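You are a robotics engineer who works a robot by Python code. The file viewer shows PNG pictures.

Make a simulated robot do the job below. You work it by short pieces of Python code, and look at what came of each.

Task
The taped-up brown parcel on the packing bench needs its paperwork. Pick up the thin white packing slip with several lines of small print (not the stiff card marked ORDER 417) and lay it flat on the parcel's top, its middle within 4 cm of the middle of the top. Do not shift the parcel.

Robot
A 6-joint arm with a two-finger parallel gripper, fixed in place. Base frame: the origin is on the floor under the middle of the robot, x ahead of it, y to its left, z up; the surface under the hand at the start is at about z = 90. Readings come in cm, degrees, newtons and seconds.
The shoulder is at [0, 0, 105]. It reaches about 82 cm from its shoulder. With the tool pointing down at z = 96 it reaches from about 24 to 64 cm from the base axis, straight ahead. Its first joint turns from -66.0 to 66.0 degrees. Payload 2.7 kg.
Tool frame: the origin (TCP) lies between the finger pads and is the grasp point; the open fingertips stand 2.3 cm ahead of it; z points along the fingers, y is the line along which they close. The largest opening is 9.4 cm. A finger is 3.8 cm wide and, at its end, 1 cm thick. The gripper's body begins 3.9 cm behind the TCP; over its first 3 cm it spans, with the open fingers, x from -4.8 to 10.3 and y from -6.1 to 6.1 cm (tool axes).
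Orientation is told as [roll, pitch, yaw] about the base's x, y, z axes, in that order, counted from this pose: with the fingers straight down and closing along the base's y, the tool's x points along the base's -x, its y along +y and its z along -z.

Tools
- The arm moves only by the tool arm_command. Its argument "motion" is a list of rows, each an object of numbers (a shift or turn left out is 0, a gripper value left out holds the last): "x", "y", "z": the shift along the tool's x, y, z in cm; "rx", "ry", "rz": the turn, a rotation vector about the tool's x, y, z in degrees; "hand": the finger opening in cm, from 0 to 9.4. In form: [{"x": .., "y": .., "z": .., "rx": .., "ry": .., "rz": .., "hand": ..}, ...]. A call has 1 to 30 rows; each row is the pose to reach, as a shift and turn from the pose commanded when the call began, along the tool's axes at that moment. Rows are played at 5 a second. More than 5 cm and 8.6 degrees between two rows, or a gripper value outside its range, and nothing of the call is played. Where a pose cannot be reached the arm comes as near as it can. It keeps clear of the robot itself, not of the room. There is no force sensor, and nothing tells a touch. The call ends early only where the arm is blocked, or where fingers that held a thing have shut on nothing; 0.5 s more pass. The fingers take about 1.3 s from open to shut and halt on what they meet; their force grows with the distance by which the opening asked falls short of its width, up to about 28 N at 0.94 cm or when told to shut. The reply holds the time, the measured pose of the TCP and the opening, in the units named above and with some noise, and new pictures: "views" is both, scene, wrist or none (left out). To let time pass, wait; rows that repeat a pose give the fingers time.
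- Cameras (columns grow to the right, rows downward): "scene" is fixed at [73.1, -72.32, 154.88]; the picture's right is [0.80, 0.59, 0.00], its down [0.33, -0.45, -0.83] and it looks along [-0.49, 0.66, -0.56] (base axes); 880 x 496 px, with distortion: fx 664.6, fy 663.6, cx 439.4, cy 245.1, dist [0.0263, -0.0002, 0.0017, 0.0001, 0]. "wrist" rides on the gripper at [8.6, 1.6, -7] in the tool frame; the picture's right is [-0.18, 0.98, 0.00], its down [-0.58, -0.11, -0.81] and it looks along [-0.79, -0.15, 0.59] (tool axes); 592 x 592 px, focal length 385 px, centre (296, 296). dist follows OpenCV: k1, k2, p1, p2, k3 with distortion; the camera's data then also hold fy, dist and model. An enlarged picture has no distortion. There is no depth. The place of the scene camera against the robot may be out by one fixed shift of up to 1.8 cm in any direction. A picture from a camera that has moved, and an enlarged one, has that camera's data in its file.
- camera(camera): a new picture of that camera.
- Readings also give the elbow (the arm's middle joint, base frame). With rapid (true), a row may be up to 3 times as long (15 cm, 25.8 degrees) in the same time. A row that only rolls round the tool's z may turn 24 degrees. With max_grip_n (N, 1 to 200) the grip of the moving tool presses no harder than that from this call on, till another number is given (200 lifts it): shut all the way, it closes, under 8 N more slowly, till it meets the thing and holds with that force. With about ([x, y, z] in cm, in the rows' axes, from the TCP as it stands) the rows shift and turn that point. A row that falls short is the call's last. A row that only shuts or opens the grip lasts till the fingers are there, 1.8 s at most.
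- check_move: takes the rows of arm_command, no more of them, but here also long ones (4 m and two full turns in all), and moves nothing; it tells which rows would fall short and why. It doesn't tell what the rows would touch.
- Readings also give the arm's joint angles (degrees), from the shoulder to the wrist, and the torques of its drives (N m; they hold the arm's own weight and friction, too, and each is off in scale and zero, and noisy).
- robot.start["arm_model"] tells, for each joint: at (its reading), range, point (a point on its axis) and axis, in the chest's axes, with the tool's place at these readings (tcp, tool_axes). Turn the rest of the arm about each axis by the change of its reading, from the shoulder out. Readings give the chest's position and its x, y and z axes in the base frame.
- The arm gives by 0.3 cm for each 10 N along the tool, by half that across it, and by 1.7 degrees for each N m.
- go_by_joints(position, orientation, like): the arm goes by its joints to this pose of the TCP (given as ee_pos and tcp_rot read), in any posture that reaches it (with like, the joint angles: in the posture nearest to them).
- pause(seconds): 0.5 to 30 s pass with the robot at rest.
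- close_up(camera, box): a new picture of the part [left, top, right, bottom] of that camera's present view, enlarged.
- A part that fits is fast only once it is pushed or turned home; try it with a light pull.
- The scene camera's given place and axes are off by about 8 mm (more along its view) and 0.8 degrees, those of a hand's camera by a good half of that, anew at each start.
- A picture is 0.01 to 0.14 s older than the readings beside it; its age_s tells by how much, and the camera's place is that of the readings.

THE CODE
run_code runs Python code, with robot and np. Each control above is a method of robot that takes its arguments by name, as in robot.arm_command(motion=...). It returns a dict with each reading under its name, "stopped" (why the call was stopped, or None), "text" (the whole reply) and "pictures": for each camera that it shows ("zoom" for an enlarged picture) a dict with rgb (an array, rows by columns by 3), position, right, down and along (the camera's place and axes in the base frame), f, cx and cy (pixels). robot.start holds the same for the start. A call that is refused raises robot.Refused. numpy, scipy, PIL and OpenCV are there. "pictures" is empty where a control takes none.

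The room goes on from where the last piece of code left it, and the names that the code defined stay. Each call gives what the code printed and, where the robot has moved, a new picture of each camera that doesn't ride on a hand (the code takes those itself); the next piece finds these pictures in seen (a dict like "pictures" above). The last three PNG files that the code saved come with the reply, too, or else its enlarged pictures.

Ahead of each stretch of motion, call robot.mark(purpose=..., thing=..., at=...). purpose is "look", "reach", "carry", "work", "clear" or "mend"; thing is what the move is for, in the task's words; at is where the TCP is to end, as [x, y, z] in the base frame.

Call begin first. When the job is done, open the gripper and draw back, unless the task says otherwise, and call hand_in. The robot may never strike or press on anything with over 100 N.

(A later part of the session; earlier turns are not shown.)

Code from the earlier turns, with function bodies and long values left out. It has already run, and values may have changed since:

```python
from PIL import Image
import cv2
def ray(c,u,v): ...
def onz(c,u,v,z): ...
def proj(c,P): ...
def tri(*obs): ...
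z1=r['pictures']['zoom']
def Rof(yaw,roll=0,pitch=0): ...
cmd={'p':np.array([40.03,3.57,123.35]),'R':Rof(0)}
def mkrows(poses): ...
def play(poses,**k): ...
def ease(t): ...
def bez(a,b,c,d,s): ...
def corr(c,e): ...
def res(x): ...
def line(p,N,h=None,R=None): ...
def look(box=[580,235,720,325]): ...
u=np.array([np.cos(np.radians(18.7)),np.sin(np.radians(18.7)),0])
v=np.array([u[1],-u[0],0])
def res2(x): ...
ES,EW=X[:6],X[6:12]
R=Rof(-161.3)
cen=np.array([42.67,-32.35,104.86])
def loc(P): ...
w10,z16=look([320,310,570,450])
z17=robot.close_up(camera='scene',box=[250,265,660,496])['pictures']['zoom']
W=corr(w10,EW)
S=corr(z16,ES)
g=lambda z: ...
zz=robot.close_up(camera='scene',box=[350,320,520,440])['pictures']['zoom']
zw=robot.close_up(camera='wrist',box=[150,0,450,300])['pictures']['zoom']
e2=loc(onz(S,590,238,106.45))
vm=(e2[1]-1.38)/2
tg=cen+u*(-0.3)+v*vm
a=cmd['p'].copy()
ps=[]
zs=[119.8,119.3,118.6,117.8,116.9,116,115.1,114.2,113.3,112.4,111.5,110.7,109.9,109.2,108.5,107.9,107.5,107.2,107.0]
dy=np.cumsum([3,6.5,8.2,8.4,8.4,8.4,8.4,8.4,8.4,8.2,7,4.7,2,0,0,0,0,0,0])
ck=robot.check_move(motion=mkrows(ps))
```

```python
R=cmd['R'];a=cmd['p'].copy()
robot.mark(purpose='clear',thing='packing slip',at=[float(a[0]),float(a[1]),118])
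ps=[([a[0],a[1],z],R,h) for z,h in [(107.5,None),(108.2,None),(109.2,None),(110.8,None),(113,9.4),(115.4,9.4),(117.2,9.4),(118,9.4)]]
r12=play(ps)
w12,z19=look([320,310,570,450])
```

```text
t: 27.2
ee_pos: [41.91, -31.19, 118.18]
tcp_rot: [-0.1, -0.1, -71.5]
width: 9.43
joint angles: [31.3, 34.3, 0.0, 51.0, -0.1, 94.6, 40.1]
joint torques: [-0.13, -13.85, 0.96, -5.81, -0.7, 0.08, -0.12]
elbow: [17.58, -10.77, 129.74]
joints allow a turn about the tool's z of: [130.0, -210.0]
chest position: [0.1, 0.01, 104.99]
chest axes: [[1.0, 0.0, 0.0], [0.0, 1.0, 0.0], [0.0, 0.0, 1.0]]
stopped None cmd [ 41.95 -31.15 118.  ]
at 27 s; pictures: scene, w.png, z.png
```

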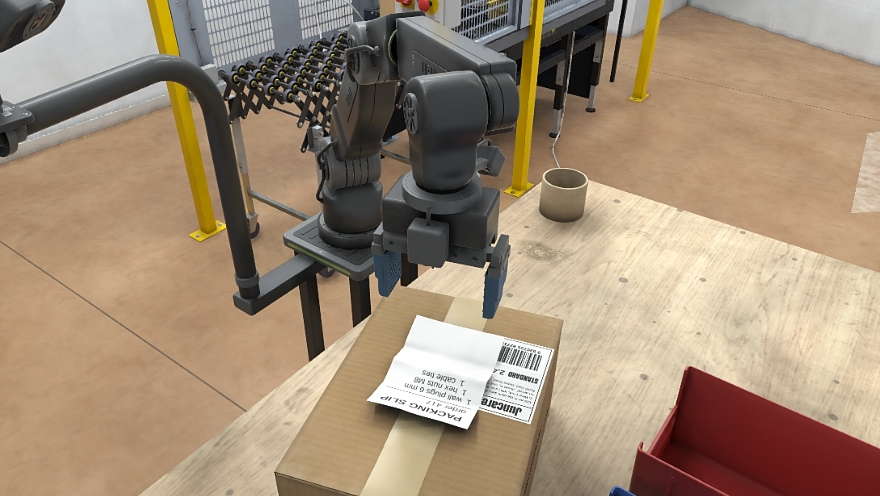

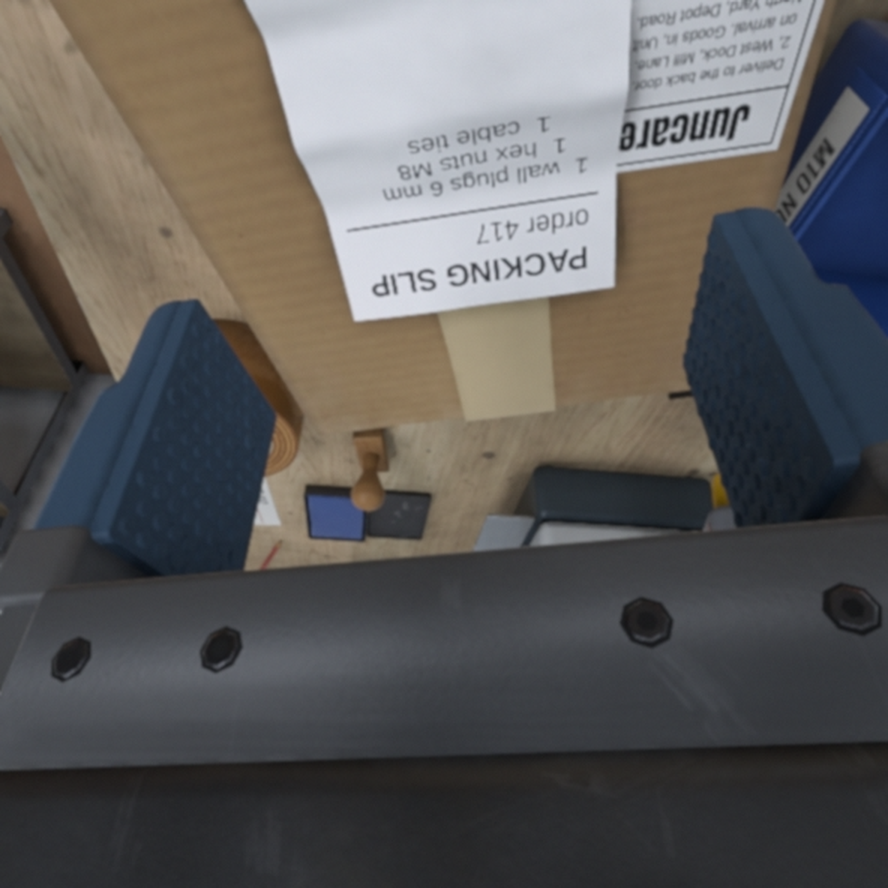

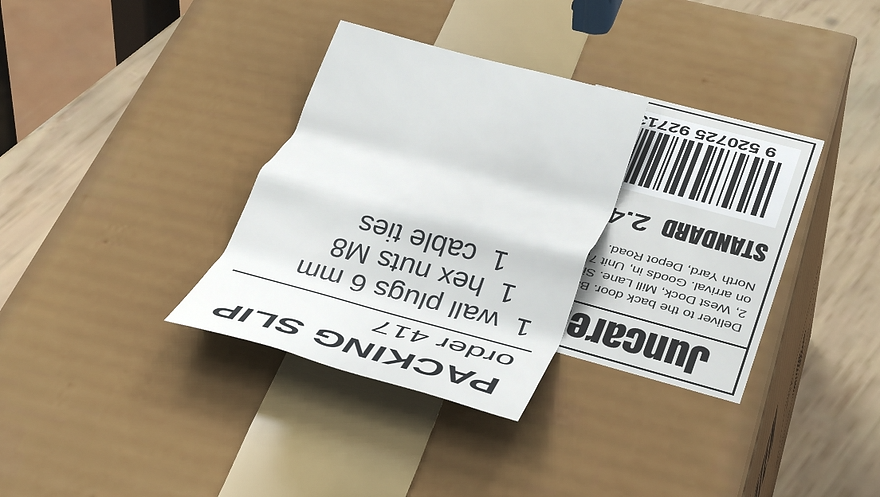

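```python
W=corr(w12,EW);S=corr(z19,ES)
for n,a,b in [('cornerL',(354,321),(164,320)),('cornerR',(614,287),(518,421)),('ridgeL',(297,157),(262,168)),('ridgeR',(626,108),(590,248)),('ruleL',(347,231),(233,270)),('ruleR',(598,192),(532,350)),('417',(487,234),(382,331)),('1',(544,124),(498,255)),('label',(778,149),(740,403))]:
    P,e=tri((W,a[0]/1.5,a[1]/1.5),(S,*b));print(n,loc(P),e)
for z in (105,105.5,106,106.5):
    a,b=onz(S,341,19,z),onz(S,650,98,z);print(z,loc(a),loc(b),np.linalg.norm(a-b))
print(loc(onz(S,293,135,105.1)),loc(onz(S,223,256,105.1)))
```

```text
cornerL [-5.58  5.59  1.7 ] [0.01, 0.01]
cornerR [4.86 5.9  1.65] [0.01, 0.01]
ridgeL [-5.27 -1.17  1.5 ] [0.04, 0.04]
ridgeR [ 5.01 -0.82  1.7 ] [0.12, 0.12]
ruleL [-4.86  2.24  0.59] [0.01, 0.01]
ruleR [4.32 2.45 0.59] [0.0, 0.0]
417 [0.18 3.26 0.77] [0.08, 0.08]
1 [ 2.51 -0.43  0.98] [0.03, 0.03]
label [10.31  2.21  0.29] [0.02, 0.02]
105 [ -5.82 -10.01   0.14] [ 5.   -9.44  0.14] 10.829740707753986
105.5 [-5.61 -9.46  0.64] [ 5.1  -8.89  0.64] 10.724148095437299
106 [-5.41 -8.9   1.14] [ 5.19 -8.34  1.14] 10.618555483120609
106.5 [-5.21 -8.34  1.64] [ 5.29 -7.79  1.64] 10.512962870803914
[-5.33 -4.08  0.24] [-5.49  1.49  0.24]
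at 27 s; pictures: none, as the robot has not moved
```

```python
def at(vv,z): q=cen+u*(-0.3)+v*vv;q[2]=z;return q
robot.mark(purpose='work',thing='packing slip',at=[float(x) for x in at(1.8,107.0)])
seq=[(-1.1,117.3),(-0.4,115.7),(0.5,113.7),(1.3,111.7),(1.7,110.1),(1.8,109),(1.8,108.2),(1.8,107.6),(1.8,107.2),(1.8,107.0)]
r13=play([(at(a,z),R,4.6) for a,z in seq])
zq=robot.close_up(camera='scene',box=[320,310,570,450])['pictures']['zoom'];Image.fromarray(zq['rgb']).save('p1.png')
if r13['stopped'] is None:
    robot.mark(purpose='work',thing='packing slip',at=[float(x) for x in at(-4.3,107.0)])
    seq=[(1.8,107.6),(1.8,108.6),(1.5,109.7),(0.2,110.4),(-1.3,110.6),(-2.8,110.4),(-4.0,109.8),(-4.3,108.9),(-4.3,108.1),(-4.3,107.5),(-4.3,107.2),(-4.3,107.0)]
    r14=play([(at(a,z),R,None) for a,z in seq])
    w14,z20=look([320,310,570,450])
```

```text
t: 29.4
ee_pos: [42.94, -34.17, 107.36]
tcp_rot: [0.0, -0.2, -71.4]
width: 4.57
joint angles: [33.3, 39.7, 0.0, 61.1, -0.1, 79.0, 38.1]
joint torques: [0.28, -9.67, 0.85, -3.84, -0.41, -0.09, -0.16]
elbow: [18.83, -12.57, 127.85]
joints allow a turn about the tool's z of: [130.0, -210.0]
chest position: [0.09, 0.02, 104.99]
chest axes: [[1.0, 0.0, 0.0001], [0.0, 1.0, -0.0001], [-0.0001, 0.0001, 1.0]]
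stopped None cmd [ 42.96 -34.15 107.  ]
t: 32.0
ee_pos: [40.96, -28.31, 107.42]
tcp_rot: [0.0, -0.1, -71.4]
width: 4.57
joint angles: [29.0, 29.4, 0.0, 78.1, -0.1, 72.3, 42.4]
joint torques: [0.02, -7.88, 1.32, -3.25, -0.37, -0.21, -0.16]
elbow: [15.85, -8.66, 131.57]
joints allow a turn about the tool's z of: [130.0, -210.0]
chest position: [0.09, 0.02, 104.99]
chest axes: [[1.0, 0.0, 0.0001], [0.0, 1.0, -0.0001], [-0.0001, 0.0001, 1.0]]
stopped None cmd [ 41.01 -28.37 107.  ]
at 32 s; pictures: scene, p1.png, w.png, z.png
```

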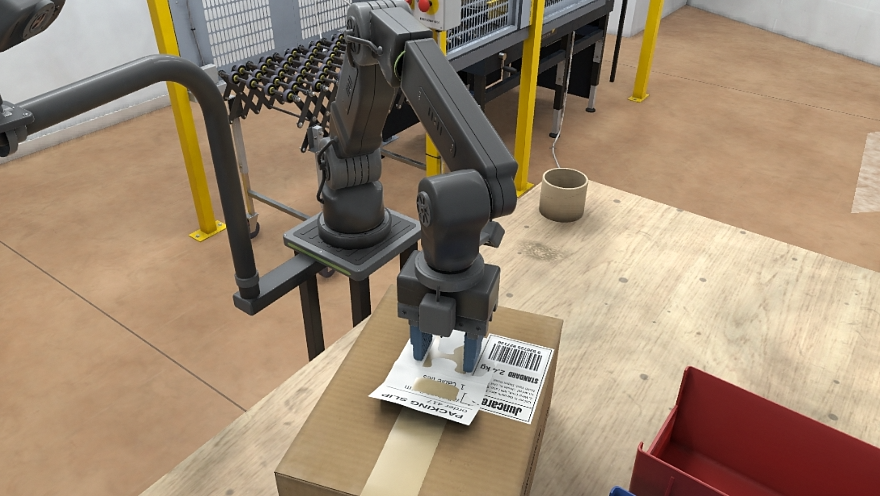

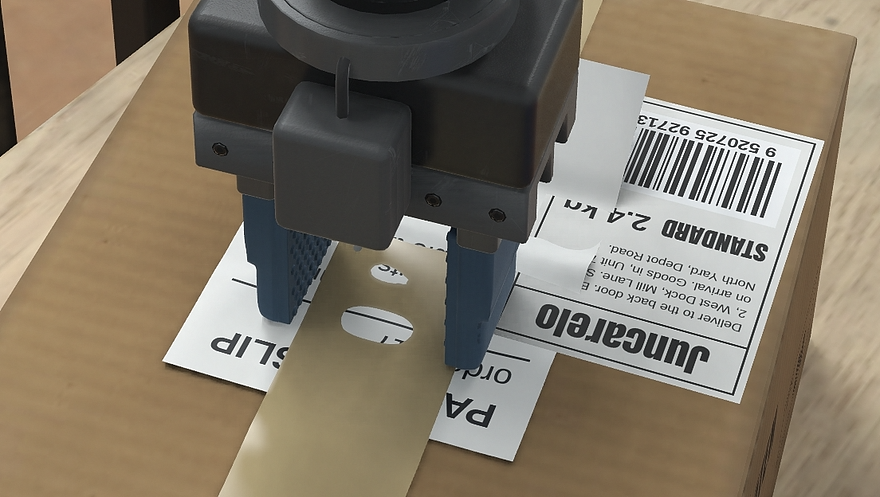

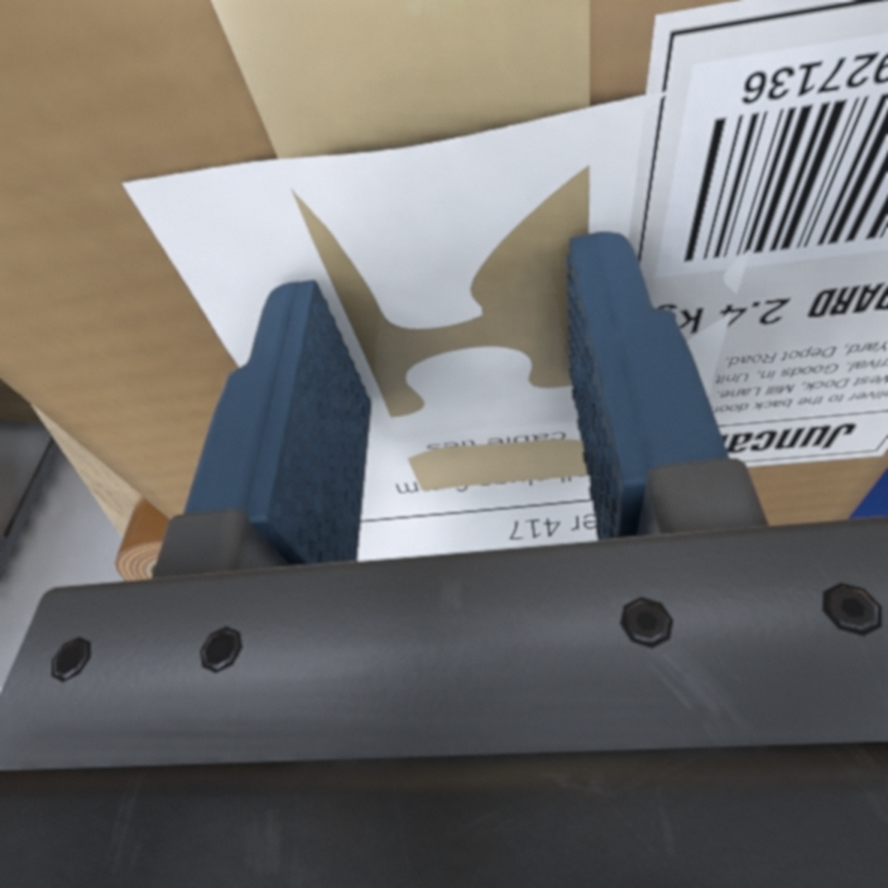

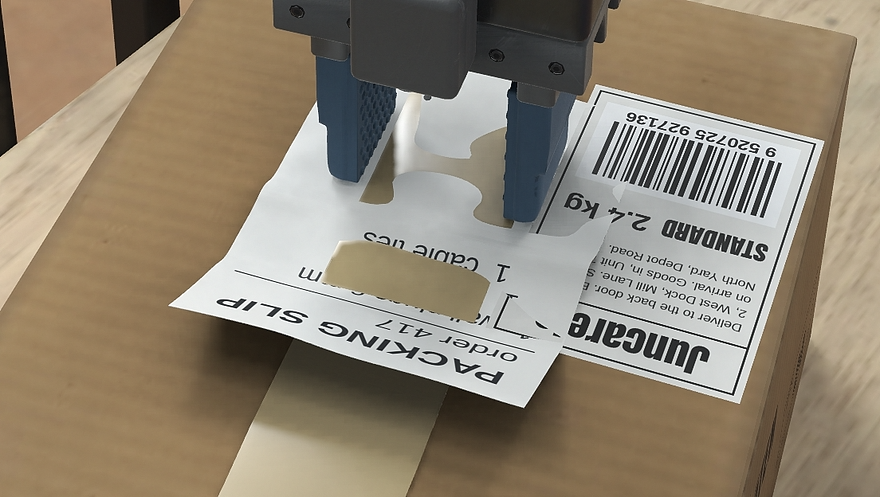

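```python
robot.mark(purpose='clear',thing='packing slip',at=[float(x) for x in at(-6,120)])
seq=[(-4.3,107.5,None),(-4.3,108.2,None),(-4.3,109.4,None),(-4.4,111.4,None),(-4.8,114,9.4),(-5.4,116.9,9.4),(-5.8,119.1,9.4),(-6,120,9.4)]
r15=play([(at(a,z),R,h) for a,z,h in seq])
w15,z21=look([320,310,570,450])
z22=robot.close_up(camera='scene',box=[250,265,660,496])['pictures']['zoom']
print(cv2.phaseCorrelate(g(z1)[170:350,560:680],g(z22)[170:350,560:680]),cv2.phaseCorrelate(g(z1)[380:495,20:160],g(z22)[380:495,20:160]))
```

```text
t: 34.0
ee_pos: [40.56, -26.64, 119.92]
tcp_rot: [0.0, 0.2, -71.4]
width: 9.4
joint angles: [27.6, 26.1, 0.0, 60.5, 0.1, 93.6, 43.8]
joint torques: [0.11, -11.95, 1.34, -6.22, -0.64, 0.13, -0.16]
elbow: [14.46, -7.96, 132.5]
joints allow a turn about the tool's z of: [120.0, -210.0]
chest position: [0.1, 0.01, 104.99]
chest axes: [[1.0, 0.0, 0.0], [0.0, 1.0, 0.0], [0.0, 0.0, 1.0]]
stopped None cmd [ 40.46 -26.76 120.  ]
((-0.01211475572961973, -0.0127117749539849), 0.985979204663524) ((0.0180800561397092, 0.001992496196095317), 0.9967123294318164)
at 34 s; pictures: scene, w.png, z.png
```

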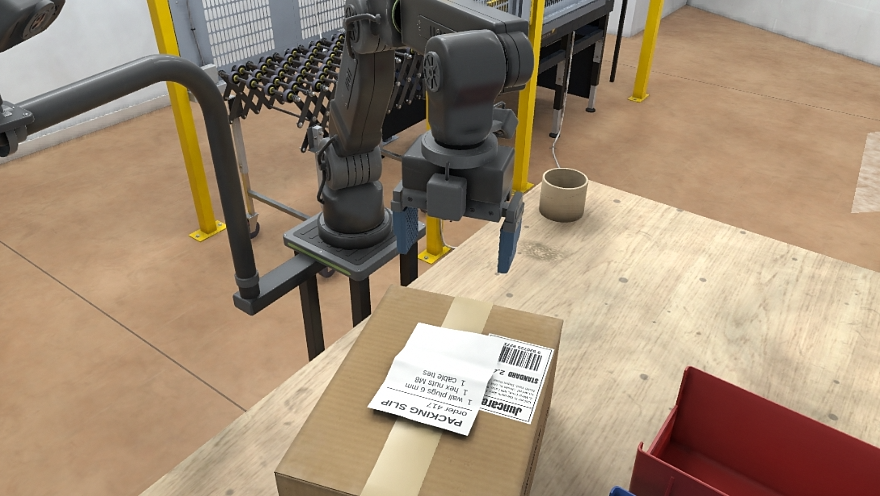

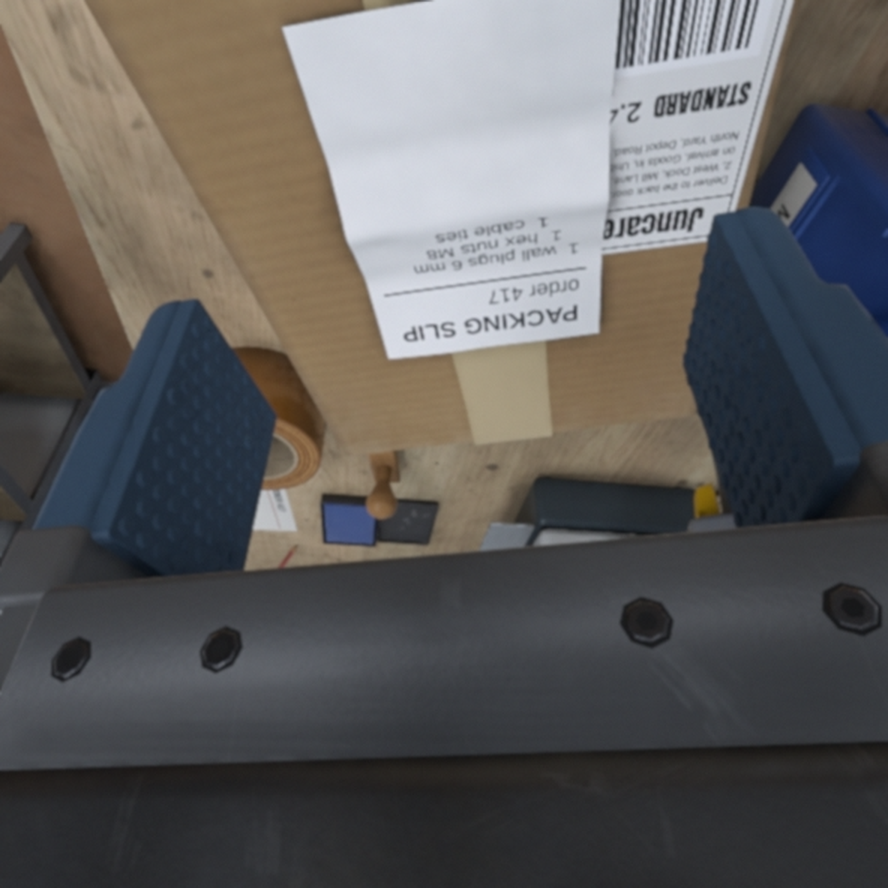

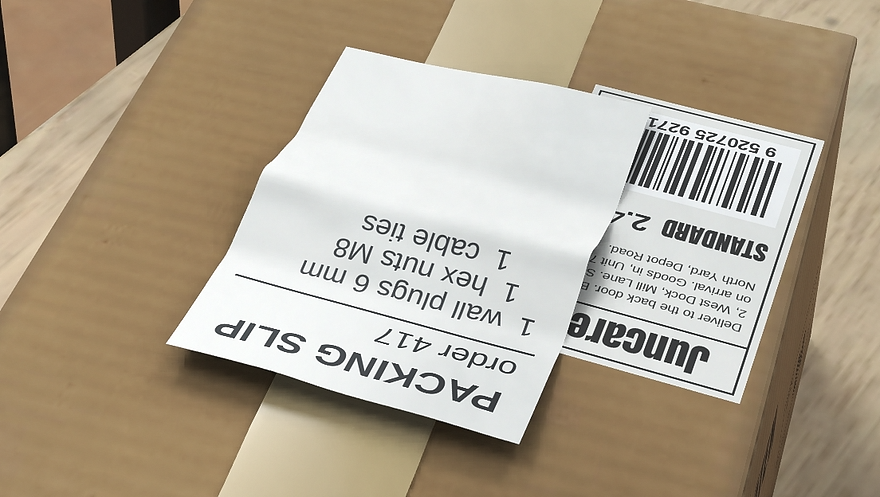

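```python
W=corr(w15,EW);S=corr(z21,ES);M={}
for n,a,b in [('nearL',(389,359),(166,343)),('nearR',(599,332),(519,444)),('farL',(283,27),(346,46)),('ridgeL',(346,239),(265,167)),('ridgeR',(608,205),(593,251)),('ruleL',(384,295),(235,275)),('ruleR',(586,267),(535,355)),('1',(543,222),(503,259)),('label S',(745,92),(762,252))]:
    P,e=tri((W,a[0]/1.5,a[1]/1.5),(S,*b));M[n]=loc(P);print(n,loc(P),e)
print('middle',(M['nearR']+M['farL'])/2,'length',np.linalg.norm(M['nearL']-M['farL']))
zw=robot.close_up(camera='wrist',box=[140,290,240,390])['pictures']['zoom'];Image.fromarray(zw['rgb']).save('zw.png')
```

```text
nearL [-5.49  5.74  0.94] [0.0, 0.0]
nearR [4.93 5.98 0.84] [0.0, 0.0]
farL [-5.13 -8.56  0.33] [0.0, 0.0]
ridgeL [-5.29 -1.47  1.26] [0.04, 0.04]
ridgeR [ 5.09 -1.07  1.36] [0.07, 0.07]
ruleL [-4.8   2.22  0.39] [0.0, 0.0]
ruleR [4.39 2.41 0.37] [0.02, 0.02]
1 [ 2.6  -0.46  0.83] [0.02, 0.02]
label S [ 9.75 -3.74  0.21] [0.01, 0.01]
middle [-0.1  -1.29  0.59] length 14.315910728975643
at 34 s; pictures: zw.png
```

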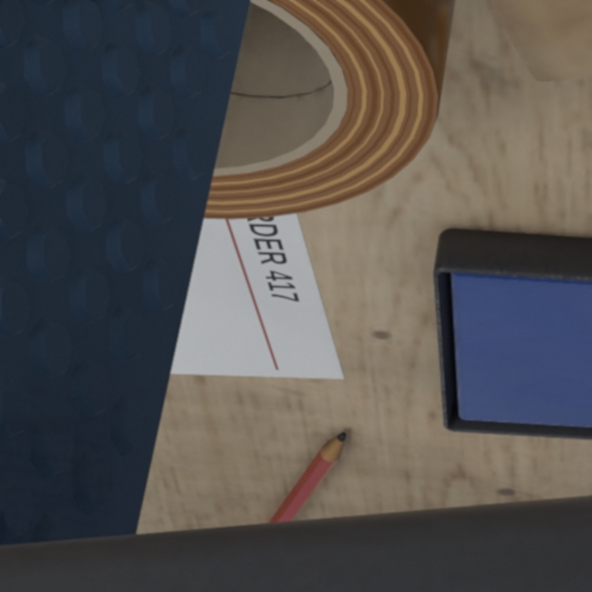

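Request:
hand_in()

```text
Handed in.
```

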